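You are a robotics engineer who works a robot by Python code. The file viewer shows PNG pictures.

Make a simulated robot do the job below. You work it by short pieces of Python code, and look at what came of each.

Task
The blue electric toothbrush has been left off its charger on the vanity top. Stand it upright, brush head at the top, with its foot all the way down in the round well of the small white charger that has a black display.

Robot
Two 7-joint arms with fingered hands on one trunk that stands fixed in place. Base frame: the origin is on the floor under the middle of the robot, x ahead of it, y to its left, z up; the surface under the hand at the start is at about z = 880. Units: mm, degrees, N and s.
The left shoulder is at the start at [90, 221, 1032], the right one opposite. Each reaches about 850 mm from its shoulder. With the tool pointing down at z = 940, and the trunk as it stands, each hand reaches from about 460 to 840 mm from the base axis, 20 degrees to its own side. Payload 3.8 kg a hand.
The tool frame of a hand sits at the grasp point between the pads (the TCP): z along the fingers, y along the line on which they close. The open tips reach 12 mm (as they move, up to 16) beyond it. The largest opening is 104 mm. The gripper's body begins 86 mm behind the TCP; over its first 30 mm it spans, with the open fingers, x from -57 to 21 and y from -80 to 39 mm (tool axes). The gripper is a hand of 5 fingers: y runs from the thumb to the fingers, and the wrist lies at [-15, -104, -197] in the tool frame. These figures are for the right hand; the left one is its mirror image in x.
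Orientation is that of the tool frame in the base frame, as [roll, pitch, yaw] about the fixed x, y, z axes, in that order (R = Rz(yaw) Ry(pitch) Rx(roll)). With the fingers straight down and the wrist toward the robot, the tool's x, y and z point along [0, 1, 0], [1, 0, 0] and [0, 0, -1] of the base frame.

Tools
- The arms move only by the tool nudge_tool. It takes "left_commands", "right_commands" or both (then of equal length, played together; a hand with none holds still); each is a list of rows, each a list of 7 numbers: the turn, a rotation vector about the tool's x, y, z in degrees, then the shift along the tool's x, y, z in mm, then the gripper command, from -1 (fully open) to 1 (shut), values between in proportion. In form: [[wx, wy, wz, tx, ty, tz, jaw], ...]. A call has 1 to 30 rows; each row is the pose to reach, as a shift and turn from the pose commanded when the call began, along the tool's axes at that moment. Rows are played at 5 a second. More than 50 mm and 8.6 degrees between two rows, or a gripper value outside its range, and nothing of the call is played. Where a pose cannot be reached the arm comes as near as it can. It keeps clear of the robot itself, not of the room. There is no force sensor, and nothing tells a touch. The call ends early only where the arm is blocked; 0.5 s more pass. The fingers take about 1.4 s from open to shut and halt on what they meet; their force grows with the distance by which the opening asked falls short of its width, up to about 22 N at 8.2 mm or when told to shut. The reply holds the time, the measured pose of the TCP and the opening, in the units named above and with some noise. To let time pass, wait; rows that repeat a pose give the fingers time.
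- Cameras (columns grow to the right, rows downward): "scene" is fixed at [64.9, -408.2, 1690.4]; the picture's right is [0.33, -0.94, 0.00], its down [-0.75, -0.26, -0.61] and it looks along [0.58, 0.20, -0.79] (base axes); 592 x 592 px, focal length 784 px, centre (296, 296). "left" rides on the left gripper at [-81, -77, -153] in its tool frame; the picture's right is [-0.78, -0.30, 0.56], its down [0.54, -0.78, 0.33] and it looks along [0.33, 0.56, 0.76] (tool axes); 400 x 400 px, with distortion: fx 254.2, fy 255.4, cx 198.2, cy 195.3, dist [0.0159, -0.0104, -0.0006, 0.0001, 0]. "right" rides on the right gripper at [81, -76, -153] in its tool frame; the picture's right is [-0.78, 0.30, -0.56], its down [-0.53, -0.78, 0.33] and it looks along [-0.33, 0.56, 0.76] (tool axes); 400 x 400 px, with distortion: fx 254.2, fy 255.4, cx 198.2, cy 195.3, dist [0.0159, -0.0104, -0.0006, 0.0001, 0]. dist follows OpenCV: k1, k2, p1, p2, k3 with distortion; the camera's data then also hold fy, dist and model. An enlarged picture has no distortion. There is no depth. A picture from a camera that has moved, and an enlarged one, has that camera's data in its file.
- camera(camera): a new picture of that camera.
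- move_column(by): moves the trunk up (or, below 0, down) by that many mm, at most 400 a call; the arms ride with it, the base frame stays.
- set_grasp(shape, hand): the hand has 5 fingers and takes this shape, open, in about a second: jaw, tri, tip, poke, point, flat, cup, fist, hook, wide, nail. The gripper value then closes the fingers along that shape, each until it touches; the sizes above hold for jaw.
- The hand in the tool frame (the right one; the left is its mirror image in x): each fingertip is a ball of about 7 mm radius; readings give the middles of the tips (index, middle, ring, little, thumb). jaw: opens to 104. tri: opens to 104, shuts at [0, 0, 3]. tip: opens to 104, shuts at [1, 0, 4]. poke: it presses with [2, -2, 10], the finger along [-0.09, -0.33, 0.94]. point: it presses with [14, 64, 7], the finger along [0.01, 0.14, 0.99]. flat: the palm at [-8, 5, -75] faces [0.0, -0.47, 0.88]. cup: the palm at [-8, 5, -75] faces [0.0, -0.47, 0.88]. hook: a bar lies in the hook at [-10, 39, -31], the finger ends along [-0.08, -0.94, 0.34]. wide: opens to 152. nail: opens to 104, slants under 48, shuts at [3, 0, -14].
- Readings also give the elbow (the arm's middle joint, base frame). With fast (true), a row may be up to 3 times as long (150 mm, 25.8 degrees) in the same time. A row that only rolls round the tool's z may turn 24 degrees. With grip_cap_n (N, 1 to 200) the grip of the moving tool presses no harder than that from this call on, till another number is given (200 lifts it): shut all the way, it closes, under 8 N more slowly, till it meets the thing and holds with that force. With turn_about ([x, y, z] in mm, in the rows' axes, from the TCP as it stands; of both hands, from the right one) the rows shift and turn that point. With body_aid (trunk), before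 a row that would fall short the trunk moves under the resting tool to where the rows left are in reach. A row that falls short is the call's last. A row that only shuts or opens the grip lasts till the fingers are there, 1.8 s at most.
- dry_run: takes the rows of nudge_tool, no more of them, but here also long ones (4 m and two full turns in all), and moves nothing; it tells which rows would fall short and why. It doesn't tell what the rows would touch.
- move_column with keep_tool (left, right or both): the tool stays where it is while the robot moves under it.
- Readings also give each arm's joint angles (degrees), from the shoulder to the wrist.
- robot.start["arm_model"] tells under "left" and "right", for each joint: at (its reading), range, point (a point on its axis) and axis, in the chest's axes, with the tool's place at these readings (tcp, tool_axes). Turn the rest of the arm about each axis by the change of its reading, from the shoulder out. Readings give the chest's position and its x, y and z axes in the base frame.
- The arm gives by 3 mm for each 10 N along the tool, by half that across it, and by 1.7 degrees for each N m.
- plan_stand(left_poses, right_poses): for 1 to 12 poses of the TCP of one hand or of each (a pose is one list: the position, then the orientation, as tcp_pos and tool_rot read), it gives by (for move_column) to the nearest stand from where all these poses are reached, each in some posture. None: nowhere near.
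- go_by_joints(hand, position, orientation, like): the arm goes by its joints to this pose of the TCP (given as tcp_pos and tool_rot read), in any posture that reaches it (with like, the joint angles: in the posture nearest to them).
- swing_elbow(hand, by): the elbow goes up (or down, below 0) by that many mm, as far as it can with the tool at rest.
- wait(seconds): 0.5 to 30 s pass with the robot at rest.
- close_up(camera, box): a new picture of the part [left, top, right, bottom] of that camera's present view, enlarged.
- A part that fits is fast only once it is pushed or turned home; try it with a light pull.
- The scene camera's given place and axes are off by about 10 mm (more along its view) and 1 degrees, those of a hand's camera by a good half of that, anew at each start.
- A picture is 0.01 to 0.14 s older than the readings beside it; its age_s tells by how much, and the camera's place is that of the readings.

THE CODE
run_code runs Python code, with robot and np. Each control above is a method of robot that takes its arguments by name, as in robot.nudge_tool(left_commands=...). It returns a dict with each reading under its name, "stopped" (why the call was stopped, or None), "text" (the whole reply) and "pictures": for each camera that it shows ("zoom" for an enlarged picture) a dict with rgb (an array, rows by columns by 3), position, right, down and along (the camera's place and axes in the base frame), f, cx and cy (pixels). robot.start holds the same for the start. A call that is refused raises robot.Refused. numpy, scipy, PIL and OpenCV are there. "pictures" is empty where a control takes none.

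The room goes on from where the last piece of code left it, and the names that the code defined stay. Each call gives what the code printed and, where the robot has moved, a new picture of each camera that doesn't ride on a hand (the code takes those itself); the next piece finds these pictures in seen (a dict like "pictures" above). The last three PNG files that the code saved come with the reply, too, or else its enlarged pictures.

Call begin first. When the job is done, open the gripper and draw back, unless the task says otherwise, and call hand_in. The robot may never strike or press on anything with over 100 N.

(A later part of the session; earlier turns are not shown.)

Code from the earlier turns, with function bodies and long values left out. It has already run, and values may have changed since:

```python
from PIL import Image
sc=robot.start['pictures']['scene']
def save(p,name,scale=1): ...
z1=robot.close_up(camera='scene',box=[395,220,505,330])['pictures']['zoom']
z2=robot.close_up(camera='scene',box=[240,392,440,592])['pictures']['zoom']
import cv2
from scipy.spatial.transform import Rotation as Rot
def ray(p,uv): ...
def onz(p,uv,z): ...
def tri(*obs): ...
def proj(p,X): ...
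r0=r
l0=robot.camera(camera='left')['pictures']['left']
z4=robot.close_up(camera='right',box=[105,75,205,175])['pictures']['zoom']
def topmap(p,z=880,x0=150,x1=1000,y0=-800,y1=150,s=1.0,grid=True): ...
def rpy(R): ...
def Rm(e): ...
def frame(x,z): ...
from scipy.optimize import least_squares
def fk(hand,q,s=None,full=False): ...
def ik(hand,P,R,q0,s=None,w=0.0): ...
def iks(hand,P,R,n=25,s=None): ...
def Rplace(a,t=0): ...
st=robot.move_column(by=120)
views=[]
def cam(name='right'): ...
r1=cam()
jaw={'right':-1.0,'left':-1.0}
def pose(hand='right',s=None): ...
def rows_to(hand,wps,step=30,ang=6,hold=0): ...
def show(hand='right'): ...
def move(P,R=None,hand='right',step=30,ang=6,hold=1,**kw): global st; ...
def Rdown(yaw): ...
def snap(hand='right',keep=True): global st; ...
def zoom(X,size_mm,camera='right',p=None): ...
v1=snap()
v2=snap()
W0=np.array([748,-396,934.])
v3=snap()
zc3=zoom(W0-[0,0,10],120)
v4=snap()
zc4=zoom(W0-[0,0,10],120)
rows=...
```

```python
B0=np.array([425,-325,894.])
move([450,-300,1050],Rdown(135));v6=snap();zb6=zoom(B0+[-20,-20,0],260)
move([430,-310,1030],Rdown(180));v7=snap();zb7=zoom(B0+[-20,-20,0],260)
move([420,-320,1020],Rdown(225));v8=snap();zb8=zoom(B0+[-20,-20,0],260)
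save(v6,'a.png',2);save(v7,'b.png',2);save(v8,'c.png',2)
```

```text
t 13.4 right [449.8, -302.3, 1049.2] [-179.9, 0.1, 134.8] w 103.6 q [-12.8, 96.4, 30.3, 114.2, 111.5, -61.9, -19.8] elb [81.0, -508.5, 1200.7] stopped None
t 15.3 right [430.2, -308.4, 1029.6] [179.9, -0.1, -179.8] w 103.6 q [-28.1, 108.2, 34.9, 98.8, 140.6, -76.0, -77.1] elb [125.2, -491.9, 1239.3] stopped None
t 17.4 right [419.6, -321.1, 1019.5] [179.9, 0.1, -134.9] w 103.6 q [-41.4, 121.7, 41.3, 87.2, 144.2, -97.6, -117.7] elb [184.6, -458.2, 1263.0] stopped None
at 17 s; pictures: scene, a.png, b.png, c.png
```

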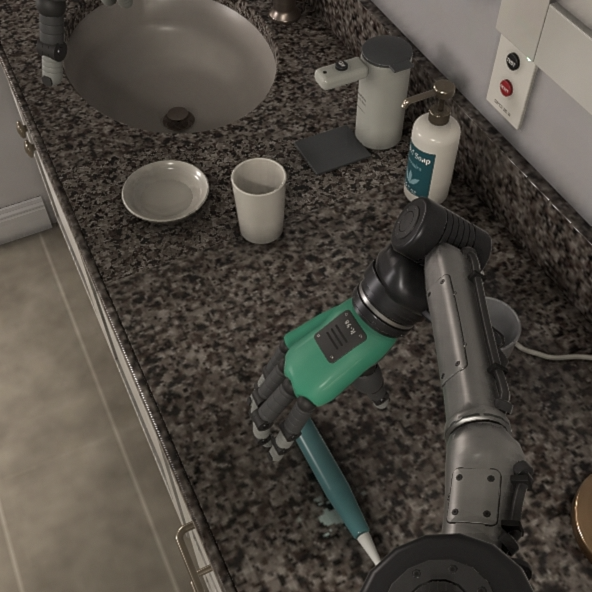

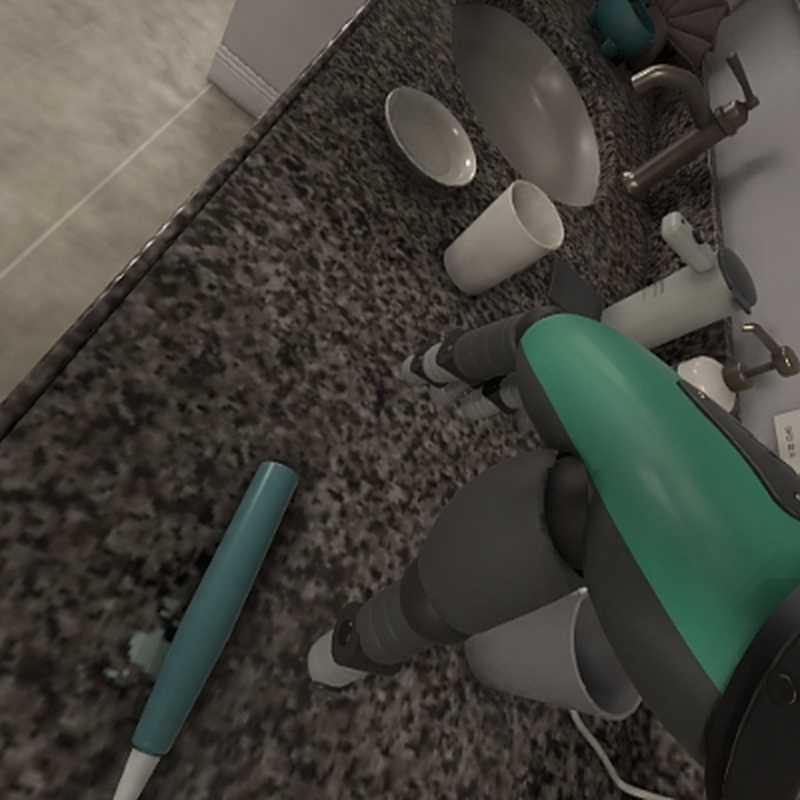

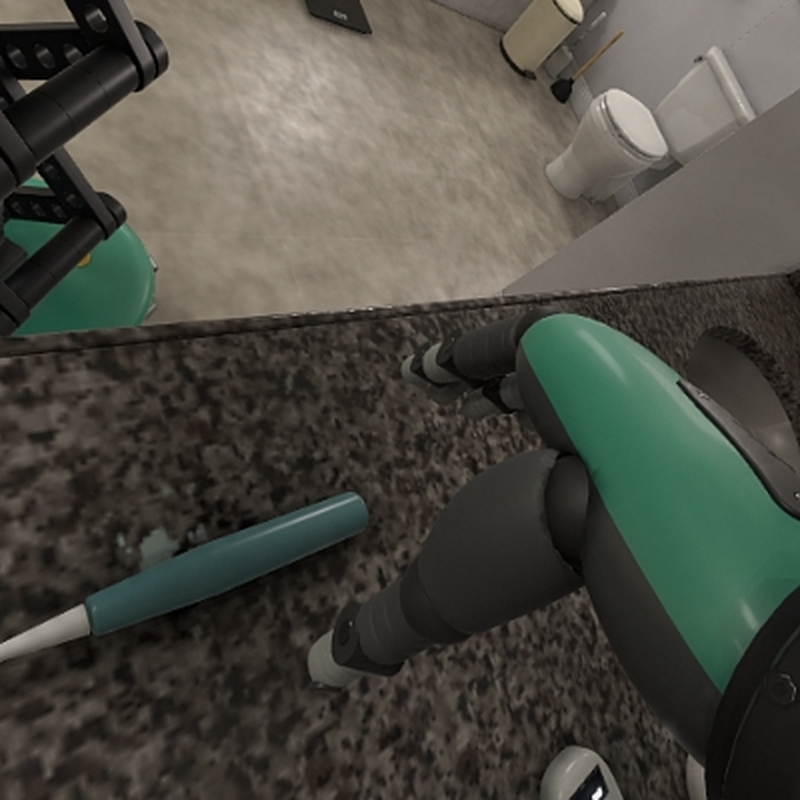

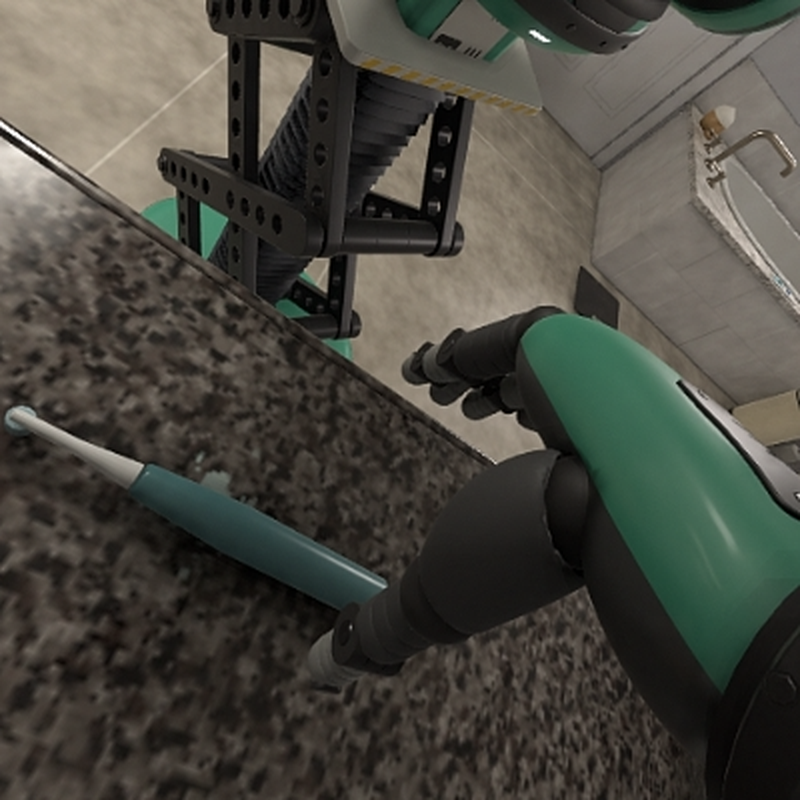

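```python
X0,X1,Y0,Y1=200,950,-650,100
handmask=np.ones((400,400),np.uint8)
cv2.fillPoly(handmask,[np.array([[195,170],[260,148],[300,150],[400,215],[400,400],[345,400],[290,300],[235,330],[200,345],[150,352],[147,318],[175,292],[205,265],[225,228],[200,205]])],0)
def rect(p,mask=None,z=880):
    im=topmap(p,z,X0,X1,Y0,Y1,1.0,False)
    q=dict(p);m=np.ones(p['rgb'].shape[:2],np.uint8) if mask is None else mask
    q['rgb']=m*255
    mm=topmap(q,z,X0,X1,Y0,Y1,1.0,False)>250
    g=cv2.cvtColor(im,cv2.COLOR_RGB2GRAY).astype(np.float32)
    g=cv2.GaussianBlur(g,(0,0),1.2)-cv2.GaussianBlur(g,(0,0),8)
    return g,mm
def match(pa,pb,ga,gb,h=20,sr=14,stp=30):
    out=[]
    for i in range(h+sr,ga[0].shape[0]-h-sr,stp):
        for j in range(h+sr,ga[0].shape[1]-h-sr,stp):
            x,y=X1-i,Y1-j
            d=(x-y)/2**.5
            if d<400 or d>850: continue
            if not ga[1][i-h:i+h+1,j-h:j+h+1].all() or not gb[1][i-h-sr:i+h+sr+1,j-h-sr:j+h+sr+1].all(): continue
            T=ga[0][i-h:i+h+1,j-h:j+h+1]
            if np.abs(T).max()>45: continue
            c=cv2.matchTemplate(gb[0][i-h-sr:i+h+sr+1,j-h-sr:j+h+sr+1],T,cv2.TM_CCOEFF_NORMED)
            a,b=np.unravel_index(c.argmax(),c.shape)
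            if c[a,b]<0.75 or a in(0,2*sr) or b in(0,2*sr): continue
            da=.5*(c[a-1,b]-c[a+1,b])/(c[a-1,b]-2*c[a,b]+c[a+1,b]);db=.5*(c[a,b-1]-c[a,b+1])/(c[a,b-1]-2*c[a,b]+c[a,b+1])
            out.append(np.r_[proj(pa,[x,y,880])[0],proj(pb,[x-(a-sr+da),y-(b-sr+db),880])[0]])
    return np.array(out)
r0['hand']='right';r0['tcp']=pose('right',robot.start)
l0['hand']='left';l0['tcp']=pose('left',robot.start)
sc['hand']='scene'
V=[sc,r0]+list(views)
G=[rect(p,None if p['hand']=='scene' else handmask) for p in V]
M={}
for a in range(len(V)):
    for b in range(a+1,len(V)):
        m=match(V[a],V[b],G[a],G[b])
        if len(m)>3: M[a,b]=m
print({k:len(v) for k,v in M.items()})
def camR(p): return np.c_[p['right'],p['down'],p['along']]
def corr(p,c):
    q=dict(p);Rc=camR(p);q['position']=p['position']+Rc@c[:3]
    Rn=Rc@Rot.from_rotvec(np.radians(c[3:6])).as_matrix();q['right'],q['down'],q['along']=Rn.T
    return q
def rays(p,uv):
    uv=np.asarray(uv,float).reshape(-1,2)
    if p.get('dist') is not None:
        K=np.array([[p['f'],0,p['cx']],[0,p.get('fy',p['f']),p['cy']],[0,0,1]])
        xy=cv2.undistortPoints(np.ascontiguousarray(uv[:,None,:]),K,np.array(p['dist']))[:,0]
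    else: xy=(uv-[p['cx'],p['cy']])/[p['f'],p.get('fy',p['f'])]
    return np.c_[xy,np.ones(len(xy))]@camR(p).T
def onzs(p,uv,z):
    d=rays(p,uv);return p['position']+d*((z-p['position'][2])/d[:,2])[:,None]
def res(x):
    z=x[0];P=[]
    for k,p in enumerate(V):
        P.append(corr(p,x[1:7]) if k==0 else corr(corr(p,x[7:13]),x[13+6*(k-1):19+6*(k-1)]))
    r=[(onzs(P[a],m[:,:2],z)-onzs(P[b],m[:,2:],z))[:,:2].ravel()/0.6 for (a,b),m in M.items()]
    pv=x[13:].reshape(-1,6)/[.3,.3,.3,.07,.07,.07]
    return np.concatenate(r+[x[1:7]/[10,10,15,1,1,1],x[7:13]/[5,5,5,.6,.6,.6],pv.ravel()])
x0=np.zeros(13+6*(len(V)-1));x0[0]=880
o=least_squares(res,x0,loss='soft_l1');xb=o.x
print('z',xb[0],'scene',xb[1:7],'hand',xb[7:13]);print(xb[13:].reshape(-1,6));print(np.median(np.abs(res(x0))),np.median(np.abs(o.fun)))
cov=np.linalg.inv(o.jac.T@o.jac);print(np.sqrt(np.diag(cov))[:13])
```

```text
{(0, 1): 105, (0, 2): 114, (0, 3): 125, (0, 4): 80, (0, 5): 56, (0, 6): 27, (0, 7): 96, (0, 8): 76, (0, 9): 19, (0, 10): 16, (1, 2): 156, (1, 3): 89, (1, 4): 75, (1, 5): 65, (1, 6): 38, (1, 7): 69, (1, 10): 4, (2, 3): 95, (2, 4): 80, (2, 5): 65, (2, 6): 34, (2, 7): 72, (2, 8): 9, (2, 9): 5, (2, 10): 4, (3, 4): 96, (3, 5): 68, (3, 6): 38, (3, 7): 111, (3, 8): 51, (3, 9): 16, (3, 10): 12, (4, 5): 56, (4, 6): 34, (4, 7): 90, (4, 8): 15, (5, 6): 34, (5, 7): 54, (6, 7): 33, (6, 8): 4, (7, 8): 46, (7, 9): 10, (7, 10): 5, (8, 9): 21, (8, 10): 7, (9, 10): 15}
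z 873.3311013668407 scene [ 6.68  5.33  2.7   0.06 -0.04  0.2 ] hand [-1.97 -1.06 -2.04 -0.03  0.27 -0.13]
[[ 0.04 -0.6   1.03 -0.01 -0.1  -0.02]
 [ 0.06  1.17  0.05  0.08  0.04 -0.1 ]
 [-0.42 -0.85 -0.04  0.03  0.02  0.02]
 [ 0.12 -0.06  0.04  0.01  0.02  0.05]
 [-0.1   1.72 -0.64  0.05  0.04  0.  ]
 [ 0.58  1.53 -0.66 -0.03 -0.01 -0.03]
 [-0.5  -0.37  0.21 -0.08 -0.05 -0.01]
 [ 0.19 -0.05  0.26 -0.05  0.02  0.07]
 [ 0.22  0.34 -0.19 -0.08  0.02 -0.04]
 [-0.35 -0.31 -0.02  0.08 -0.04  0.05]]
3.279128201995813 0.10439660291941286
[5.19 0.86 3.2  4.11 0.04 0.07 0.1  2.88 1.74 3.92 0.08 0.05 0.09]
at 17 s; pictures: none, as the robot has not moved
```

```python
for i in range(4):
    p=snap(keep=False);print(p['position'],p['along'],p['age_s'])
def settle(t=0.5):
    global st
    st=robot.wait(seconds=t)
def tl(R,rv): return R@Rot.from_rotvec(np.radians(rv)).as_matrix()
R0=Rdown(225)
for P,R in [([420,-320,1000],tl(R0,[35,0,0])),([420,-320,1000],tl(R0,[30,30,0])),([420,-320,1000],tl(R0,[25,-25,0]))]:
    print(robot.dry_run(right_commands=rows_to('right',[(P,R)]))['text'])
    print('wrist',np.array(P)+R@[-15,-104,-197],'cam',np.array(P)+R@[81,-76,-153],R@[-.33,.56,.76])
```

```text
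[ 417.  -433.  1172.6] [-0.16  0.63 -0.76] 0.049
[ 417.  -433.  1172.6] [-0.16  0.63 -0.76] 0.049
[ 417.  -433.  1172.6] [-0.16  0.63 -0.76] 0.049
[ 417.  -433.  1172.6] [-0.16  0.63 -0.76] 0.049
every row is in reach
right fingertips at the last pose, as now bent (base frame): [[384.0, -292.0, 965.0], [395.0, -280.0, 964.0], [406.0, -266.0, 967.0], [410.0, -249.0, 984.0], [455.0, -355.0, 1033.0]]
wrist [ 410.95 -289.73 1221.02] cam [ 344.69 -359.24 1168.92] [ 0.22  0.25 -0.94]
every row is in reach
right fingertips at the last pose, as now bent (base frame): [[375.0, -295.0, 974.0], [386.0, -286.0, 965.0], [398.0, -275.0, 959.0], [410.0, -255.0, 967.0], [462.0, -352.0, 1028.0]]
wrist [ 504.15 -233.55 1187.87] cam [ 416.46 -298.73 1187.83] [-0.16 -0.05 -0.99]
every row is in reach
right fingertips at the last pose, as now bent (base frame): [[385.0, -283.0, 972.0], [395.0, -271.0, 978.0], [402.0, -259.0, 988.0], [401.0, -249.0, 1011.0], [455.0, -362.0, 1024.0]]
wrist [ 374.63 -382.93 1209.36] cam [ 328.58 -431.02 1122.74] [ 0.31  0.63 -0.71]
at 17 s; pictures: scene
```

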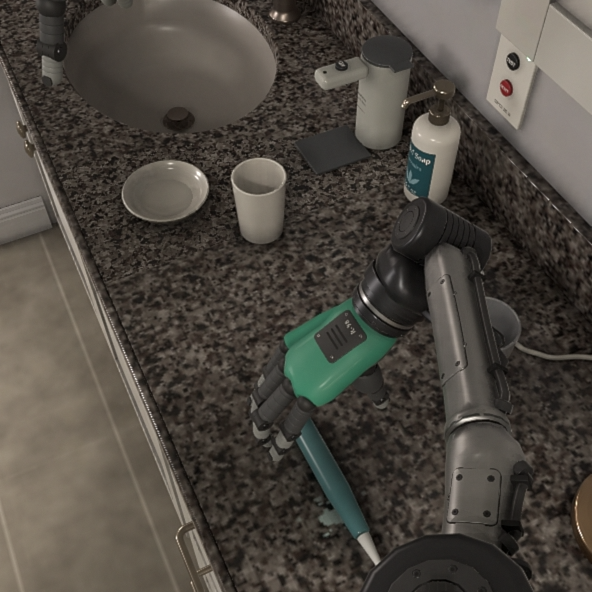

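```python
def look(P,R,**kw):
    move(P,R,**kw);a=pose()[0];settle();print('  settle',pose()[0]-a,st['right_tool_rot'],st['chest position']);return snap()
settle();v8b=snap();print(v8b['position'])
v9=look([430,-340,1000],tl(R0,[35,0,0]));zb9=zoom(B0+[-20,-20,0],260)
v10=look([430,-370,990],tl(R0,[30,30,0]));zb10=zoom(B0+[-20,-20,0],260)
v11=look([450,-310,990],tl(R0,[25,-25,0]));zb11=zoom(B0+[-20,-20,0],260)
save(v9,'a.png',2);save(v10,'b.png',2);save(v11,'c.png',2)
```

```text
[ 416.8 -432.9 1172.7]
t 19.6 right [429.4, -340.2, 1001.8] [-144.7, 0.3, -134.9] w 103.6 q [-26.2, 115.0, 34.0, 113.7, 110.4, -80.4, -99.2] elb [142.0, -479.3, 1270.2] stopped None
  settle [ 0.1  0.5 -1. ] [-144.9, 0.2, -135.1] [5.0, 1.2, 1171.1]
t 21.9 right [428.9, -369.8, 990.2] [-147.2, -29.1, -143.5] w 103.6 q [-42.4, 138.1, 33.6, 91.7, 121.2, -95.5, -97.4] elb [236.7, -402.5, 1297.1] stopped None
  settle [ 0.3 -0.1 -0.4] [-147.2, -29.0, -143.3] [5.0, 1.2, 1171.1]
t 24.8 right [451.6, -311.1, 990.7] [-152.9, 24.4, -129.2] w 103.6 q [-29.5, 99.6, 38.2, 113.0, 117.1, -70.2, -117.9] elb [106.0, -507.9, 1209.9] stopped None
  settle [-0.1 -0.1  0. ] [-153.0, 24.3, -129.3] [5.0, 1.1, 1171.1]
at 25 s; pictures: scene, a.png, b.png, c.png
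```

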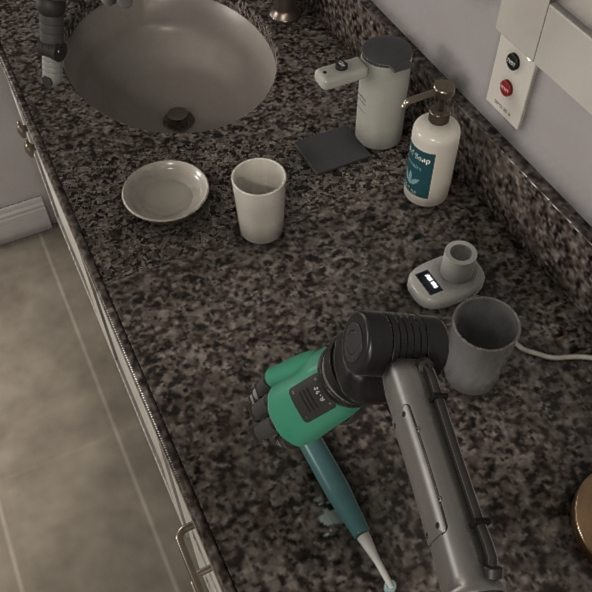

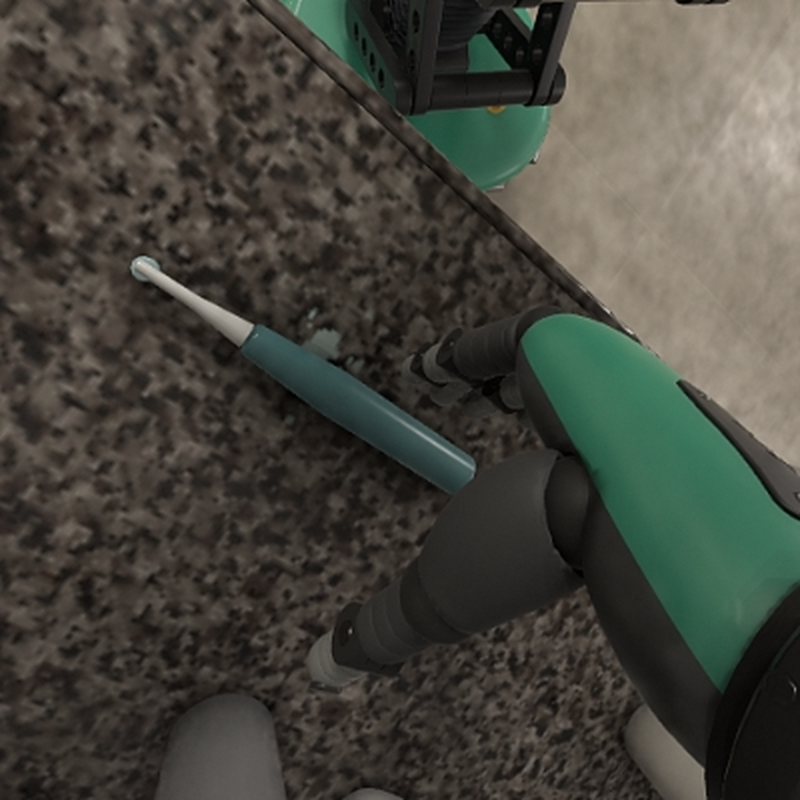

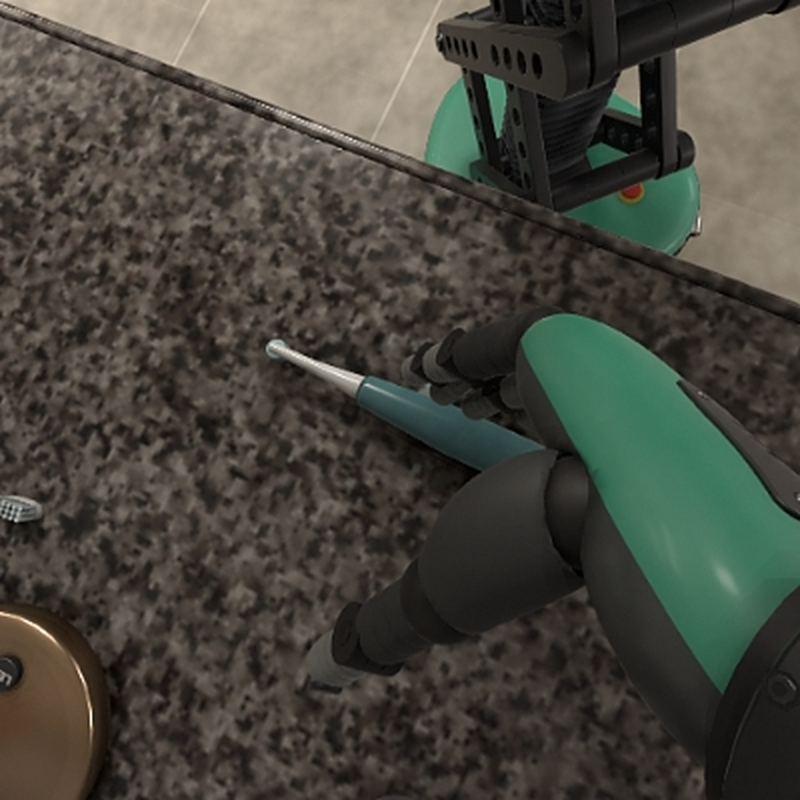

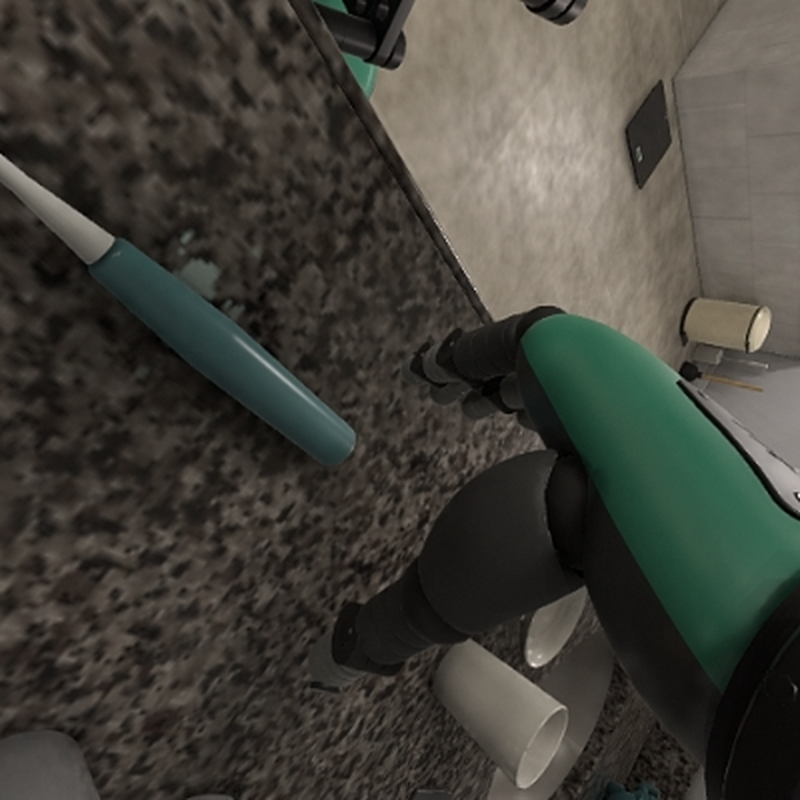

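```python
V=[sc,r0]+list(views)
def bundle(V,x_init=None):
    global M,xb,PV
    # match on pre-corrected views
    zc=xb[0]
    Vc=[corr(p,xb[1:7]) if p['hand']=='scene' else corr(p,xb[7:13]) for p in V]
    G=[rect(p,None if p['hand']=='scene' else handmask,zc) for p in Vc]
    def match2(pa,pb,ga,gb,h=18,sr=9,stp=28):
        out=[]
        for i in range(h+sr,ga[0].shape[0]-h-sr,stp):
            for j in range(h+sr,ga[0].shape[1]-h-sr,stp):
                x,y=X1-i,Y1-j;d=(x-y)/2**.5
                if d<410 or d>850: continue
                if not ga[1][i-h:i+h+1,j-h:j+h+1].all() or not gb[1][i-h-sr:i+h+sr+1,j-h-sr:j+h+sr+1].all(): continue
                T=ga[0][i-h:i+h+1,j-h:j+h+1]
                if np.abs(T).max()>45: continue
                if abs(d-533)<45 and -90<(x+y)/2**.5<190: continue
                c=cv2.matchTemplate(gb[0][i-h-sr:i+h+sr+1,j-h-sr:j+h+sr+1],T,cv2.TM_CCOEFF_NORMED)
                a,b=np.unravel_index(c.argmax(),c.shape)
                if c[a,b]<0.78 or a in(0,2*sr) or b in(0,2*sr): continue
                da=.5*(c[a-1,b]-c[a+1,b])/(c[a-1,b]-2*c[a,b]+c[a+1,b]);db=.5*(c[a,b-1]-c[a,b+1])/(c[a,b-1]-2*c[a,b]+c[a,b+1])
                out.append(np.r_[proj(pa,[x,y,zc])[0],proj(pb,[x-(a-sr+da),y-(b-sr+db),zc])[0]])
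        return np.array(out)
    M={}
    for a in range(len(V)):
        for b in range(a+1,len(V)):
            m=match2(Vc[a],Vc[b],G[a],G[b])
            if len(m)>3: M[a,b]=m[::max(1,len(m)//40)]
    def cams(x): return [corr(p,x[1:7]) if k==0 else corr(corr(p,x[7:13]),x[13+6*(k-1):19+6*(k-1)]) for k,p in enumerate(V)]
    def res(x):
        P=cams(x)
        r=[(onzs(P[a],m[:,:2],x[0])-onzs(P[b],m[:,2:],x[0]))[:,:2].ravel()/0.4 for (a,b),m in M.items()]
        sg=np.array([[.8,.8,.8,.12,.12,.12] if k<10 else [.3,.3,.3,.07,.07,.07] for k in range(len(V)-1)])
        return np.concatenate(r+[x[1:7]/[10,10,15,1,1,1],x[7:13]/[5,5,5,.6,.6,.6],(x[13:].reshape(-1,6)/sg).ravel()])
    x0=np.zeros(13+6*(len(V)-1));x0[:13]=xb[:13]
    o=least_squares(res,x0,loss='soft_l1',max_nfev=25);xb=o.x;PV=cams(xb)
    print('z',xb[0],'scene',xb[1:7],'hand',xb[7:13]);print(xb[13:].reshape(-1,6));print(np.median(np.abs(o.fun)))
    print(np.sqrt(np.diag(np.linalg.inv(o.jac.T@o.jac)))[:13])
bundle(V)
save(zb9,'a.png',2);save(zb11,'b.png',2);save(zb7,'c.png',2)
```

```text
z 875.0209465693428 scene [6.65 4.45 2.2  0.12 0.01 0.18] hand [-0.73 -2.   -2.66 -0.06  0.33 -0.13]
[[-0.04 -0.91  0.95  0.03 -0.1  -0.01]
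 [ 0.07  1.11 -0.01  0.13  0.03 -0.08]
 [-0.52 -0.93  0.13  0.11  0.02  0.03]
 [ 0.44 -0.52 -0.08  0.04 -0.02  0.06]
 [-0.09  1.45 -0.67  0.11  0.05  0.01]
 [ 0.69  0.63 -1.01 -0.   -0.12  0.  ]
 [-0.33 -0.57  0.49 -0.01 -0.08  0.  ]
 [ 0.13  0.48  0.48 -0.    0.09  0.  ]
 [ 0.66  1.28  0.5  -0.1  -0.08 -0.06]
 [-0.41  0.21 -0.37 -0.08 -0.13  0.02]
 [-0.42  0.08 -0.35 -0.1  -0.14  0.04]
 [ 0.12 -0.92  1.3   0.02  0.18  0.03]
 [ 2.23 -0.06 -0.73 -0.01  0.04 -0.04]
 [-1.24 -1.63 -0.6  -0.02  0.03 -0.03]]
0.1274582957701753
[1.73 0.73 1.04 1.9  0.03 0.06 0.07 0.75 0.6  1.29 0.05 0.04 0.08]
at 25 s; pictures: a.png, b.png, c.png
```

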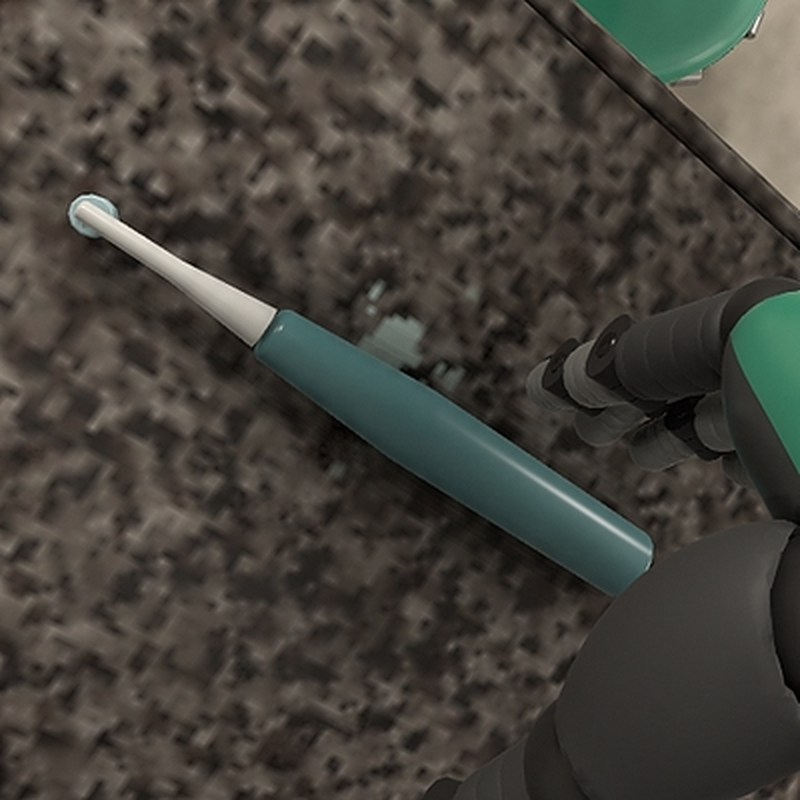

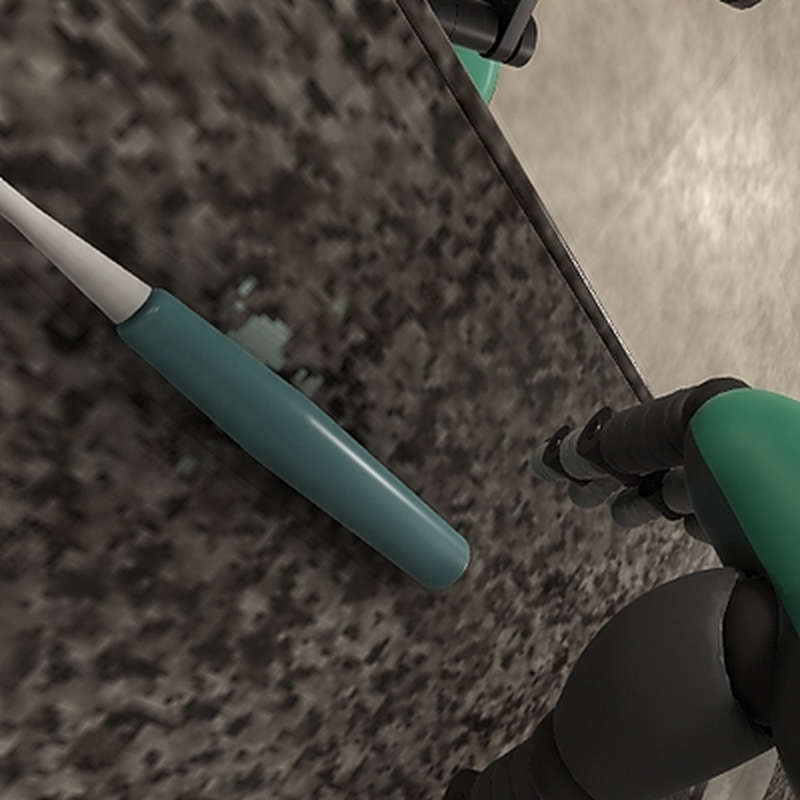

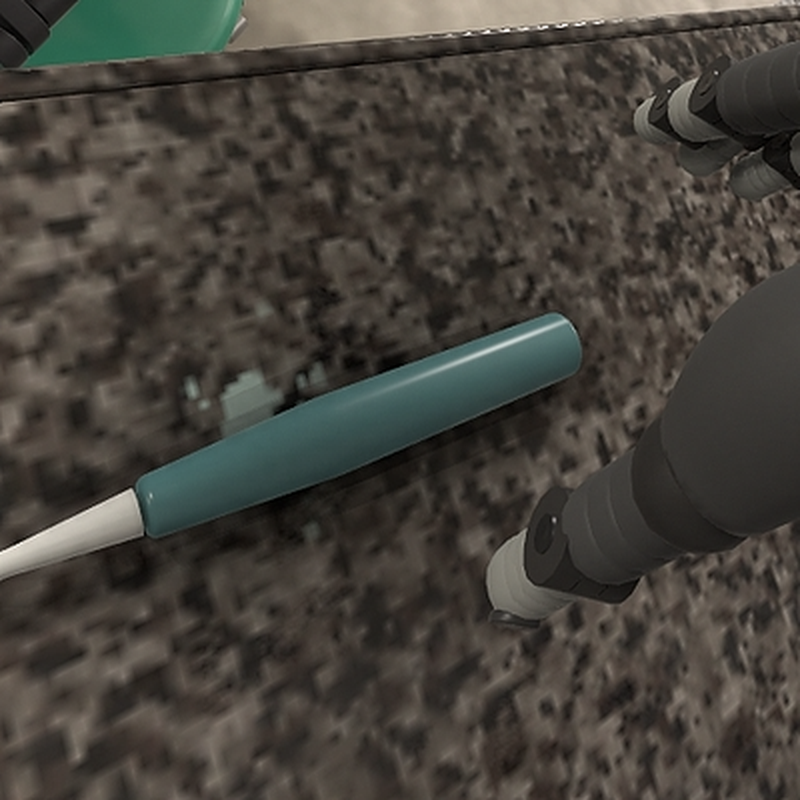

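```python
def withpose(z,pv):
    q=dict(z)
    for k in('position','right','down','along'): q[k]=pv[k]
    return q
def PVof(v):
    for a,b in zip(V,PV):
        if a is v: return b
def tealmask(rgb):
    f=cv2.GaussianBlur(rgb.astype(np.float32),(0,0),0.7)
    t=((f[...,1]+f[...,2])/2-f[...,0])/(f.mean(2)+15)
    m=(t>0.14).astype(np.uint8)
    m=cv2.morphologyEx(m,cv2.MORPH_OPEN,np.ones((3,3)))
    g=((f[...,1]-f[...,2])/(f.mean(2)+15)>0.16);m[g]=0
    return m
def closest(p,uv,A,u):
    d=rays(p,uv);d/=np.linalg.norm(d,axis=1)[:,None];w=p['position']-A
    n=np.cross(d,u);nn=np.linalg.norm(n,axis=1)
    dist=(n@w)/nn
    b=d@u;s=(w@u-b*(d@w))/(1-b*b)
    return s,dist
ZB=[withpose(z,PVof(v)) for z,v in[(z2,sc),(zb6,v6),(zb7,v7),(zb9,v9),(zb11,v11)]]
A0=np.array([482,-268,889.]);u0=np.array([-1,-1,0])/2**.5
CP=[]
for p in ZB:
    m=tealmask(p['rgb']);n,lab=cv2.connectedComponents(m)
    uv=proj(p,A0+u0*60)[0].astype(int);uv2=proj(p,A0+u0*np.arange(20,130,5)[:,None]).astype(int)
    ls=lab[uv2[:,1],uv2[:,0]];l=np.bincount(ls[ls>0]).argmax()
    c=max(cv2.findContours((lab==l).astype(np.uint8),cv2.RETR_EXTERNAL,cv2.CHAIN_APPROX_NONE)[0],key=len)[:,0].astype(float)+0.5
    CP.append(c)
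def hres(x,sel=None):
    A=A0+x[0]*np.array([1,-1,0])/2**.5+[0,0,x[1]];u=u0+x[2]*np.array([1,-1,0])/2**.5+[0,0,x[3]];u/=np.linalg.norm(u)
    r=[];S=[]
    for p,c in zip(ZB,CP):
        s,d=closest(p,c,A,u);k=(s>14)&(s<138)
        rr=np.interp(s,[0,x[7],152],[x[4],x[5],x[6]]);r.append((np.abs(d)-rr)*k);S.append((s,d))
    return np.concatenate(r) if sel is None else (A,u,S)
o=least_squares(hres,[0,0,0,0,13,14,9,95],loss='cauchy',f_scale=0.4);print(o.x);A,u,S=hres(o.x,1);print(A,u*100,np.degrees(np.arctan2(u[1],u[0])))
try:
    import matplotlib;matplotlib.use('Agg');import matplotlib.pyplot as plt
    plt.figure(figsize=(12,6))
    for s,d in S: plt.plot(s,d,'.',ms=2)
    plt.grid();plt.savefig('a.png')
except Exception as e:
    print(e)
    im=np.full((400,1100,3),255,np.uint8)
    for k,(s,d) in enumerate(S):
        for a,b in zip(s,d): cv2.circle(im,(int(100+a*6),int(200-b*10)),1,[(255,0,0),(0,160,0),(0,0,255),(200,120,0),(150,0,150)][k],-1)
    for a in range(-10,170,10): cv2.line(im,(100+a*6,0),(100+a*6,400),(200,200,200));cv2.putText(im,str(a),(100+a*6,12),0,.4,(0,0,0))
    for b in range(-15,16,5): cv2.line(im,(0,200-b*10),(1100,200-b*10),(200,200,200))
    save(im,'a.png')
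```

```text
[  0.42  -0.14   0.     0.03  12.34  13.05   8.81 100.77]
[ 482.29 -268.29  888.86] [-70.42 -70.93   3.09] -134.79217370848343
No module named 'matplotlib'
at 25 s; pictures: a.png
```

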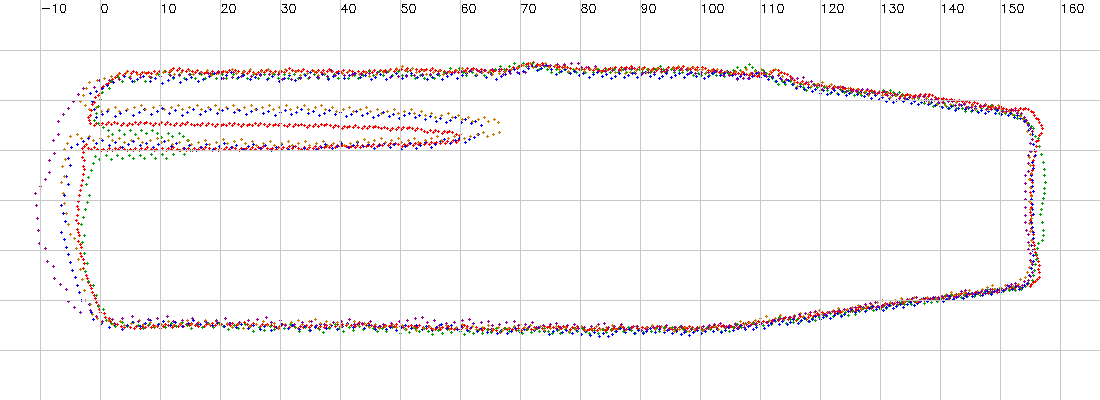

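```python
from scipy.ndimage import map_coordinates
def circ(C,r,n=72,R=np.eye(3)):
    a=np.linspace(0,2*np.pi,n,endpoint=False);return np.array(C)+r*np.c_[np.cos(a),np.sin(a),0*a]@R.T
def overlay(p,pts,sc_=2,cols=None):
    im=np.array(Image.fromarray(p['rgb']).resize((p['rgb'].shape[1]*sc_,p['rgb'].shape[0]*sc_),Image.LANCZOS))
    for k,P in enumerate(pts):
        for u_,v_ in proj(p,P)*sc_:
            if abs(u_)<1e4 and abs(v_)<1e4: cv2.circle(im,(int(u_),int(v_)),1,[(255,0,0),(0,255,0),(255,255,0),(0,128,255),(255,0,255)][k%5],-1)
    return im
ZC=[withpose(z1,PVof(sc)),withpose(zc3,PVof(v3)),withpose(zc4,PVof(v4)),withpose(z4,PVof(r0))]
Wc,e=tri((ZC[0],(356,175)),(ZC[1],(427/2,376/2)),(ZC[2],(426/2,366/2)),(ZC[3],(204,98)));print(Wc,e)
def edgepts(p,C,r,sr=1.5,sign=0):
    g=cv2.GaussianBlur(cv2.cvtColor(p['rgb'],cv2.COLOR_RGB2GRAY).astype(np.float32),(0,0),0.8)
    rs=np.arange(r-sr,r+sr+.01,0.05);UV=np.array([proj(p,circ(C,x)) for x in rs])
    I=map_coordinates(g,[UV[...,1]-.5,UV[...,0]-.5],order=1,mode='nearest');D=np.gradient(I,axis=0)
    D=np.abs(D) if sign==0 else D*sign
    k=D.argmax(0);j=np.arange(UV.shape[1]);return UV[k,j],D[k,j]
ri,ro=14.5,21
for it in range(4):
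    E=[(edgepts(p,Wc,ri,2 if it<2 else 0.8,1),edgepts(p,Wc,ro,2 if it<2 else .8,-1)) for p in ZC]
    def f(x):
        r=[]
        for p,((a,wa),(b,wb)) in zip(ZC,E):
            r.append((np.linalg.norm(onzs(p,a,x[2])-x[:3],axis=1)-x[3])*(wa>.4));r.append((np.linalg.norm(onzs(p,b,x[2])-x[:3],axis=1)-x[4])*(wb>.4))
        return np.concatenate(r)
    o=least_squares(f,np.r_[Wc,ri,ro],loss='cauchy',f_scale=.3);Wc=o.x[:3];ri,ro=o.x[3:];print(o.x)
for n,p in zip('abc',ZC): save(overlay(p,[circ(Wc,ri),circ(Wc,ro),circ(Wc-[0,0,30],ro),circ(Wc-[0,0,35],ro)]),n+'.png')
print('display',tri((ZC[0],(260,378)),(ZC[1],(173/2,620/2)),(ZC[2],(324/2,697/2))))
```

```text
[ 750.06 -396.82  934.09] [0.3, 0.4, 0.3, 0.9]
[ 749.45 -396.61  934.5    14.03   20.58]
[ 749.45 -396.6   934.5    14.03   20.58]
[ 749.45 -396.61  934.5    14.03   20.58]
[ 749.45 -396.61  934.5    14.03   20.58]
display (array([ 712.9 , -387.4 ,  897.37]), [0.1, 0.2, 0.1])
at 25 s; pictures: a.png, b.png, c.png
```

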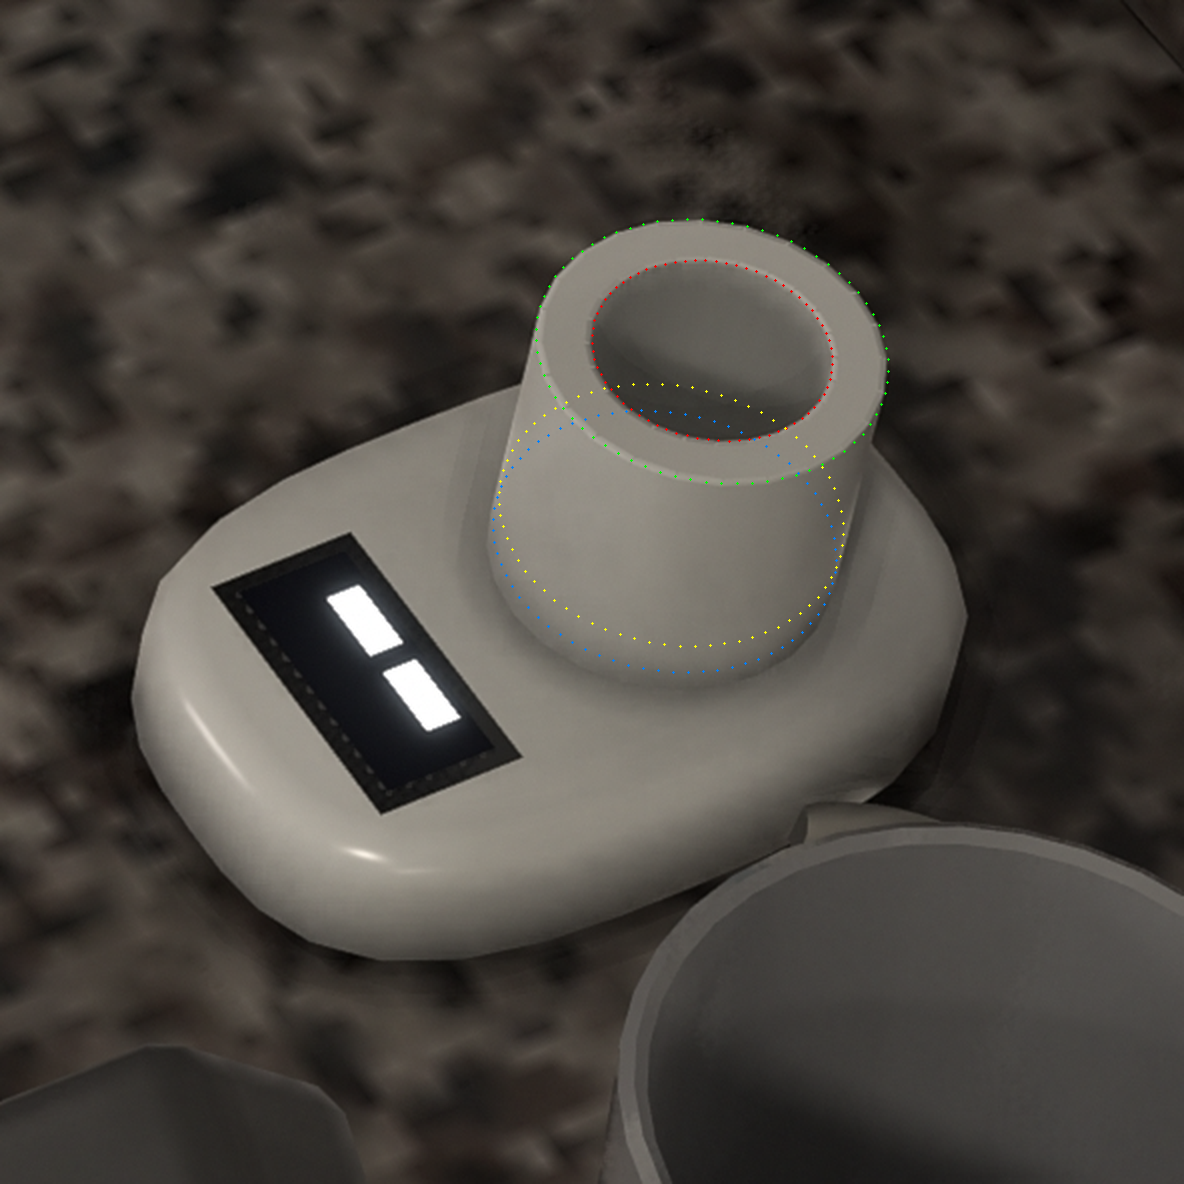

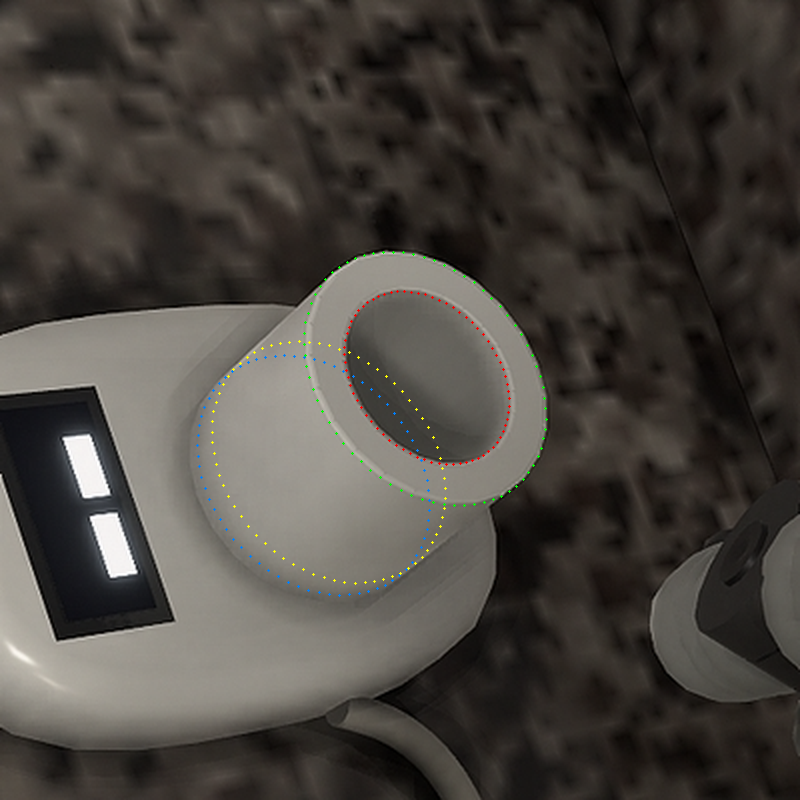

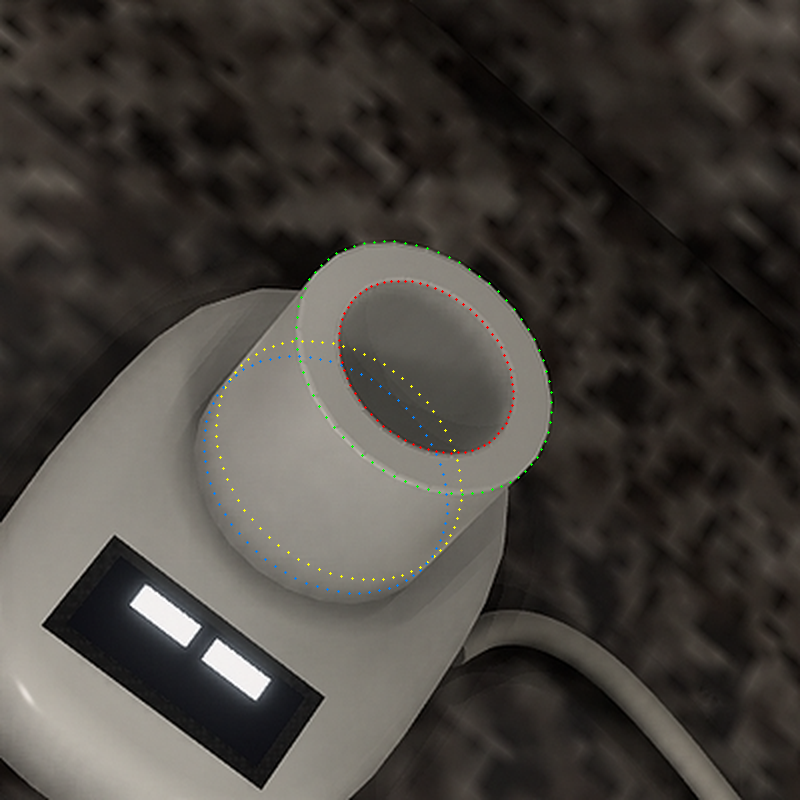

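```python
Ab,ub=A.copy(),u.copy()
Rg=frame(ub,[0,0,-1]);Pg=Ab+ub*95;print(Pg,rpy(Rg))
move([Pg[0],Pg[1],970],Rg)
def grip(j,hand='right',n=3,**kw):
    global st
    jaw[hand]=j;st=robot.nudge_tool(**{hand+'_commands':[[0,0,0,0,0,0,j]]*n},**kw)
    print(j,st[hand+'_grip_width'],st[hand+'_fingertips'],st['stopped'])
for j in(0.0,0.3,0.5): grip(j)
va=snap(keep=False);save(va,'a.png',2)
save(zoom(pose()[0]+[0,0,30],220,'scene'),'b.png')
grip(0.0)
```

```text
[ 415.4  -335.68  891.79] [-180.0, -1.770485906355735, -134.7921737084834]
t 27.3 right [416.3, -336.1, 971.5] [179.9, -1.7, -134.7] w 103.6 q [-45.2, 122.1, 37.4, 86.7, 142.3, -93.7, -121.9] elb [191.8, -460.7, 1254.3] stopped None
0.0 51.7 [[5.9, 32.6, 4.8], [-10.6, 33.0, 4.5], [-26.4, 33.3, -0.1], [-41.8, 36.0, -12.0], [-0.2, -33.9, 3.0]] None
0.3 36.5 [[5.2, 25.3, 4.5], [-10.9, 25.3, 3.9], [-27.1, 26.5, 0.2], [-43.6, 28.3, -12.0], [0.3, -26.3, 3.5]] None
0.5 27.0 [[6.8, 20.4, 3.8], [-10.8, 19.6, 4.5], [-27.0, 19.9, 0.0], [-42.6, 23.5, -11.3], [0.1, -21.2, 2.6]] None
0.0 50.9 [[6.7, 33.1, 3.8], [-11.5, 31.9, 4.5], [-26.7, 33.7, 0.5], [-41.9, 35.9, -11.6], [-0.5, -33.5, 3.3]] None
at 33 s; pictures: scene, a.png, b.png
```

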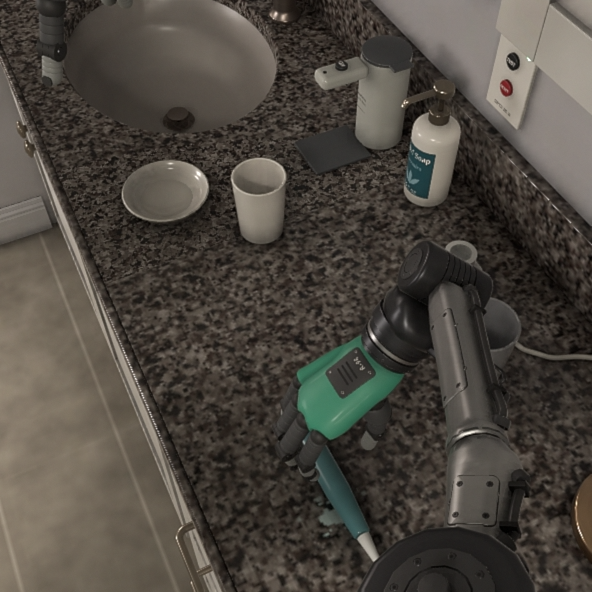

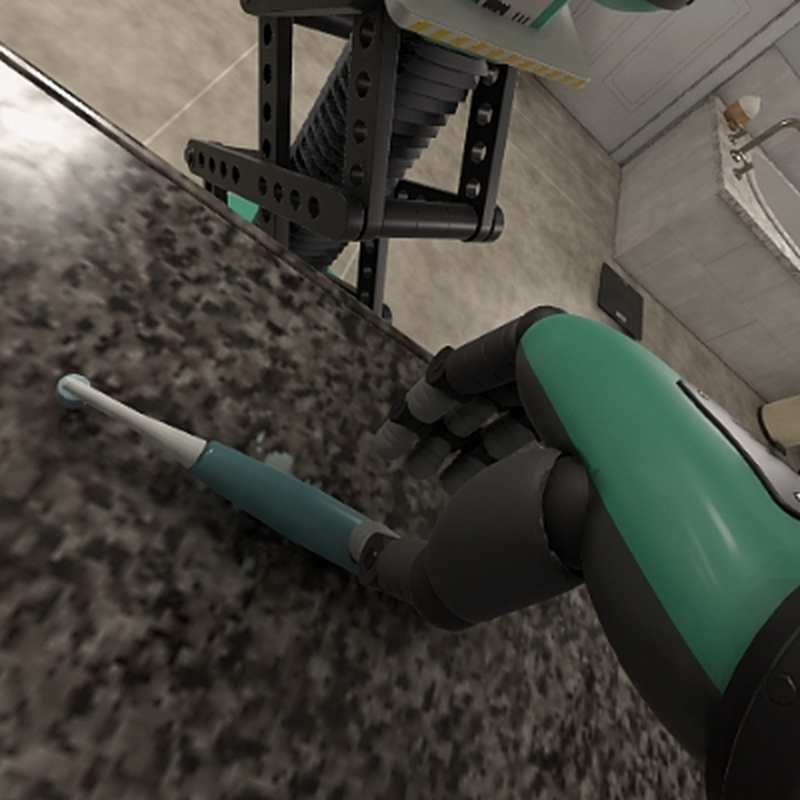

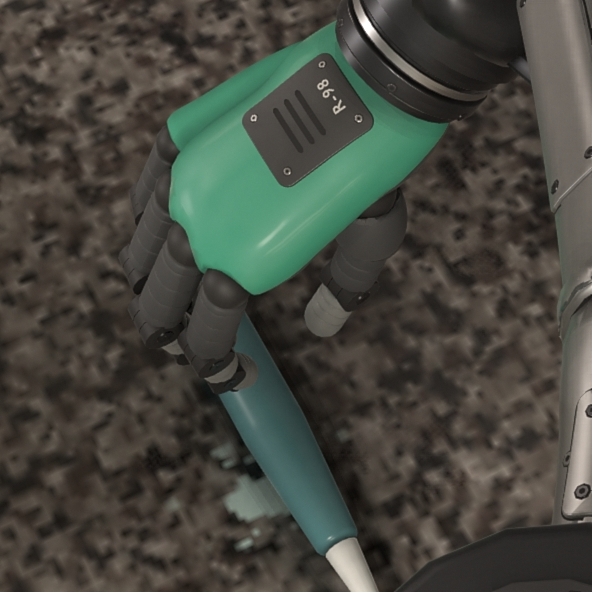

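```python
def hc(p): return corr(p,xb[7:13])
def scn(p): return corr(p,xb[1:7])
def brush_circles(A,u,ss=(0,50,100,155)):
    Rb=frame(u,[0.3,0.2,-1] if abs(u[2])<.8 else [1,0,0])[:,[1,2,0]]
    return [circ(A+u*s,np.interp(s,[0,101,155],[12.35,13.05,8.6]),36,Rb) for s in ss]
move([Pg[0],Pg[1],920],Rg,step=15);settle();show()
p=snap(keep=False);zz=zoom(Pg,130,p=p)
tips=pose()[0]+np.array(st['right_fingertips'])@pose()[1].T
save(overlay(hc(zz),brush_circles(Ab,ub)+[tips]),'a.png')
zs=zoom(Pg+[0,0,15],160,'scene');save(overlay(scn(zs),brush_circles(Ab,ub)+[tips]),'b.png')
```

```text
t 34.4 right [413.5, -336.3, 917.9] [-180.0, -1.8, -134.7] w 50.9 q [-51.4, 122.7, 36.7, 86.3, 141.1, -88.0, -124.9] elb [202.2, -455.6, 1234.6] stopped None
t 34.9 right [413.5, -336.3, 918.1] [-180.0, -1.6, -134.7] w 50.9 q [-51.4, 122.7, 36.7, 86.4, 141.1, -88.0, -124.9] elb [202.2, -455.6, 1234.6] stopped None
at 35 s; pictures: scene, a.png, b.png
```

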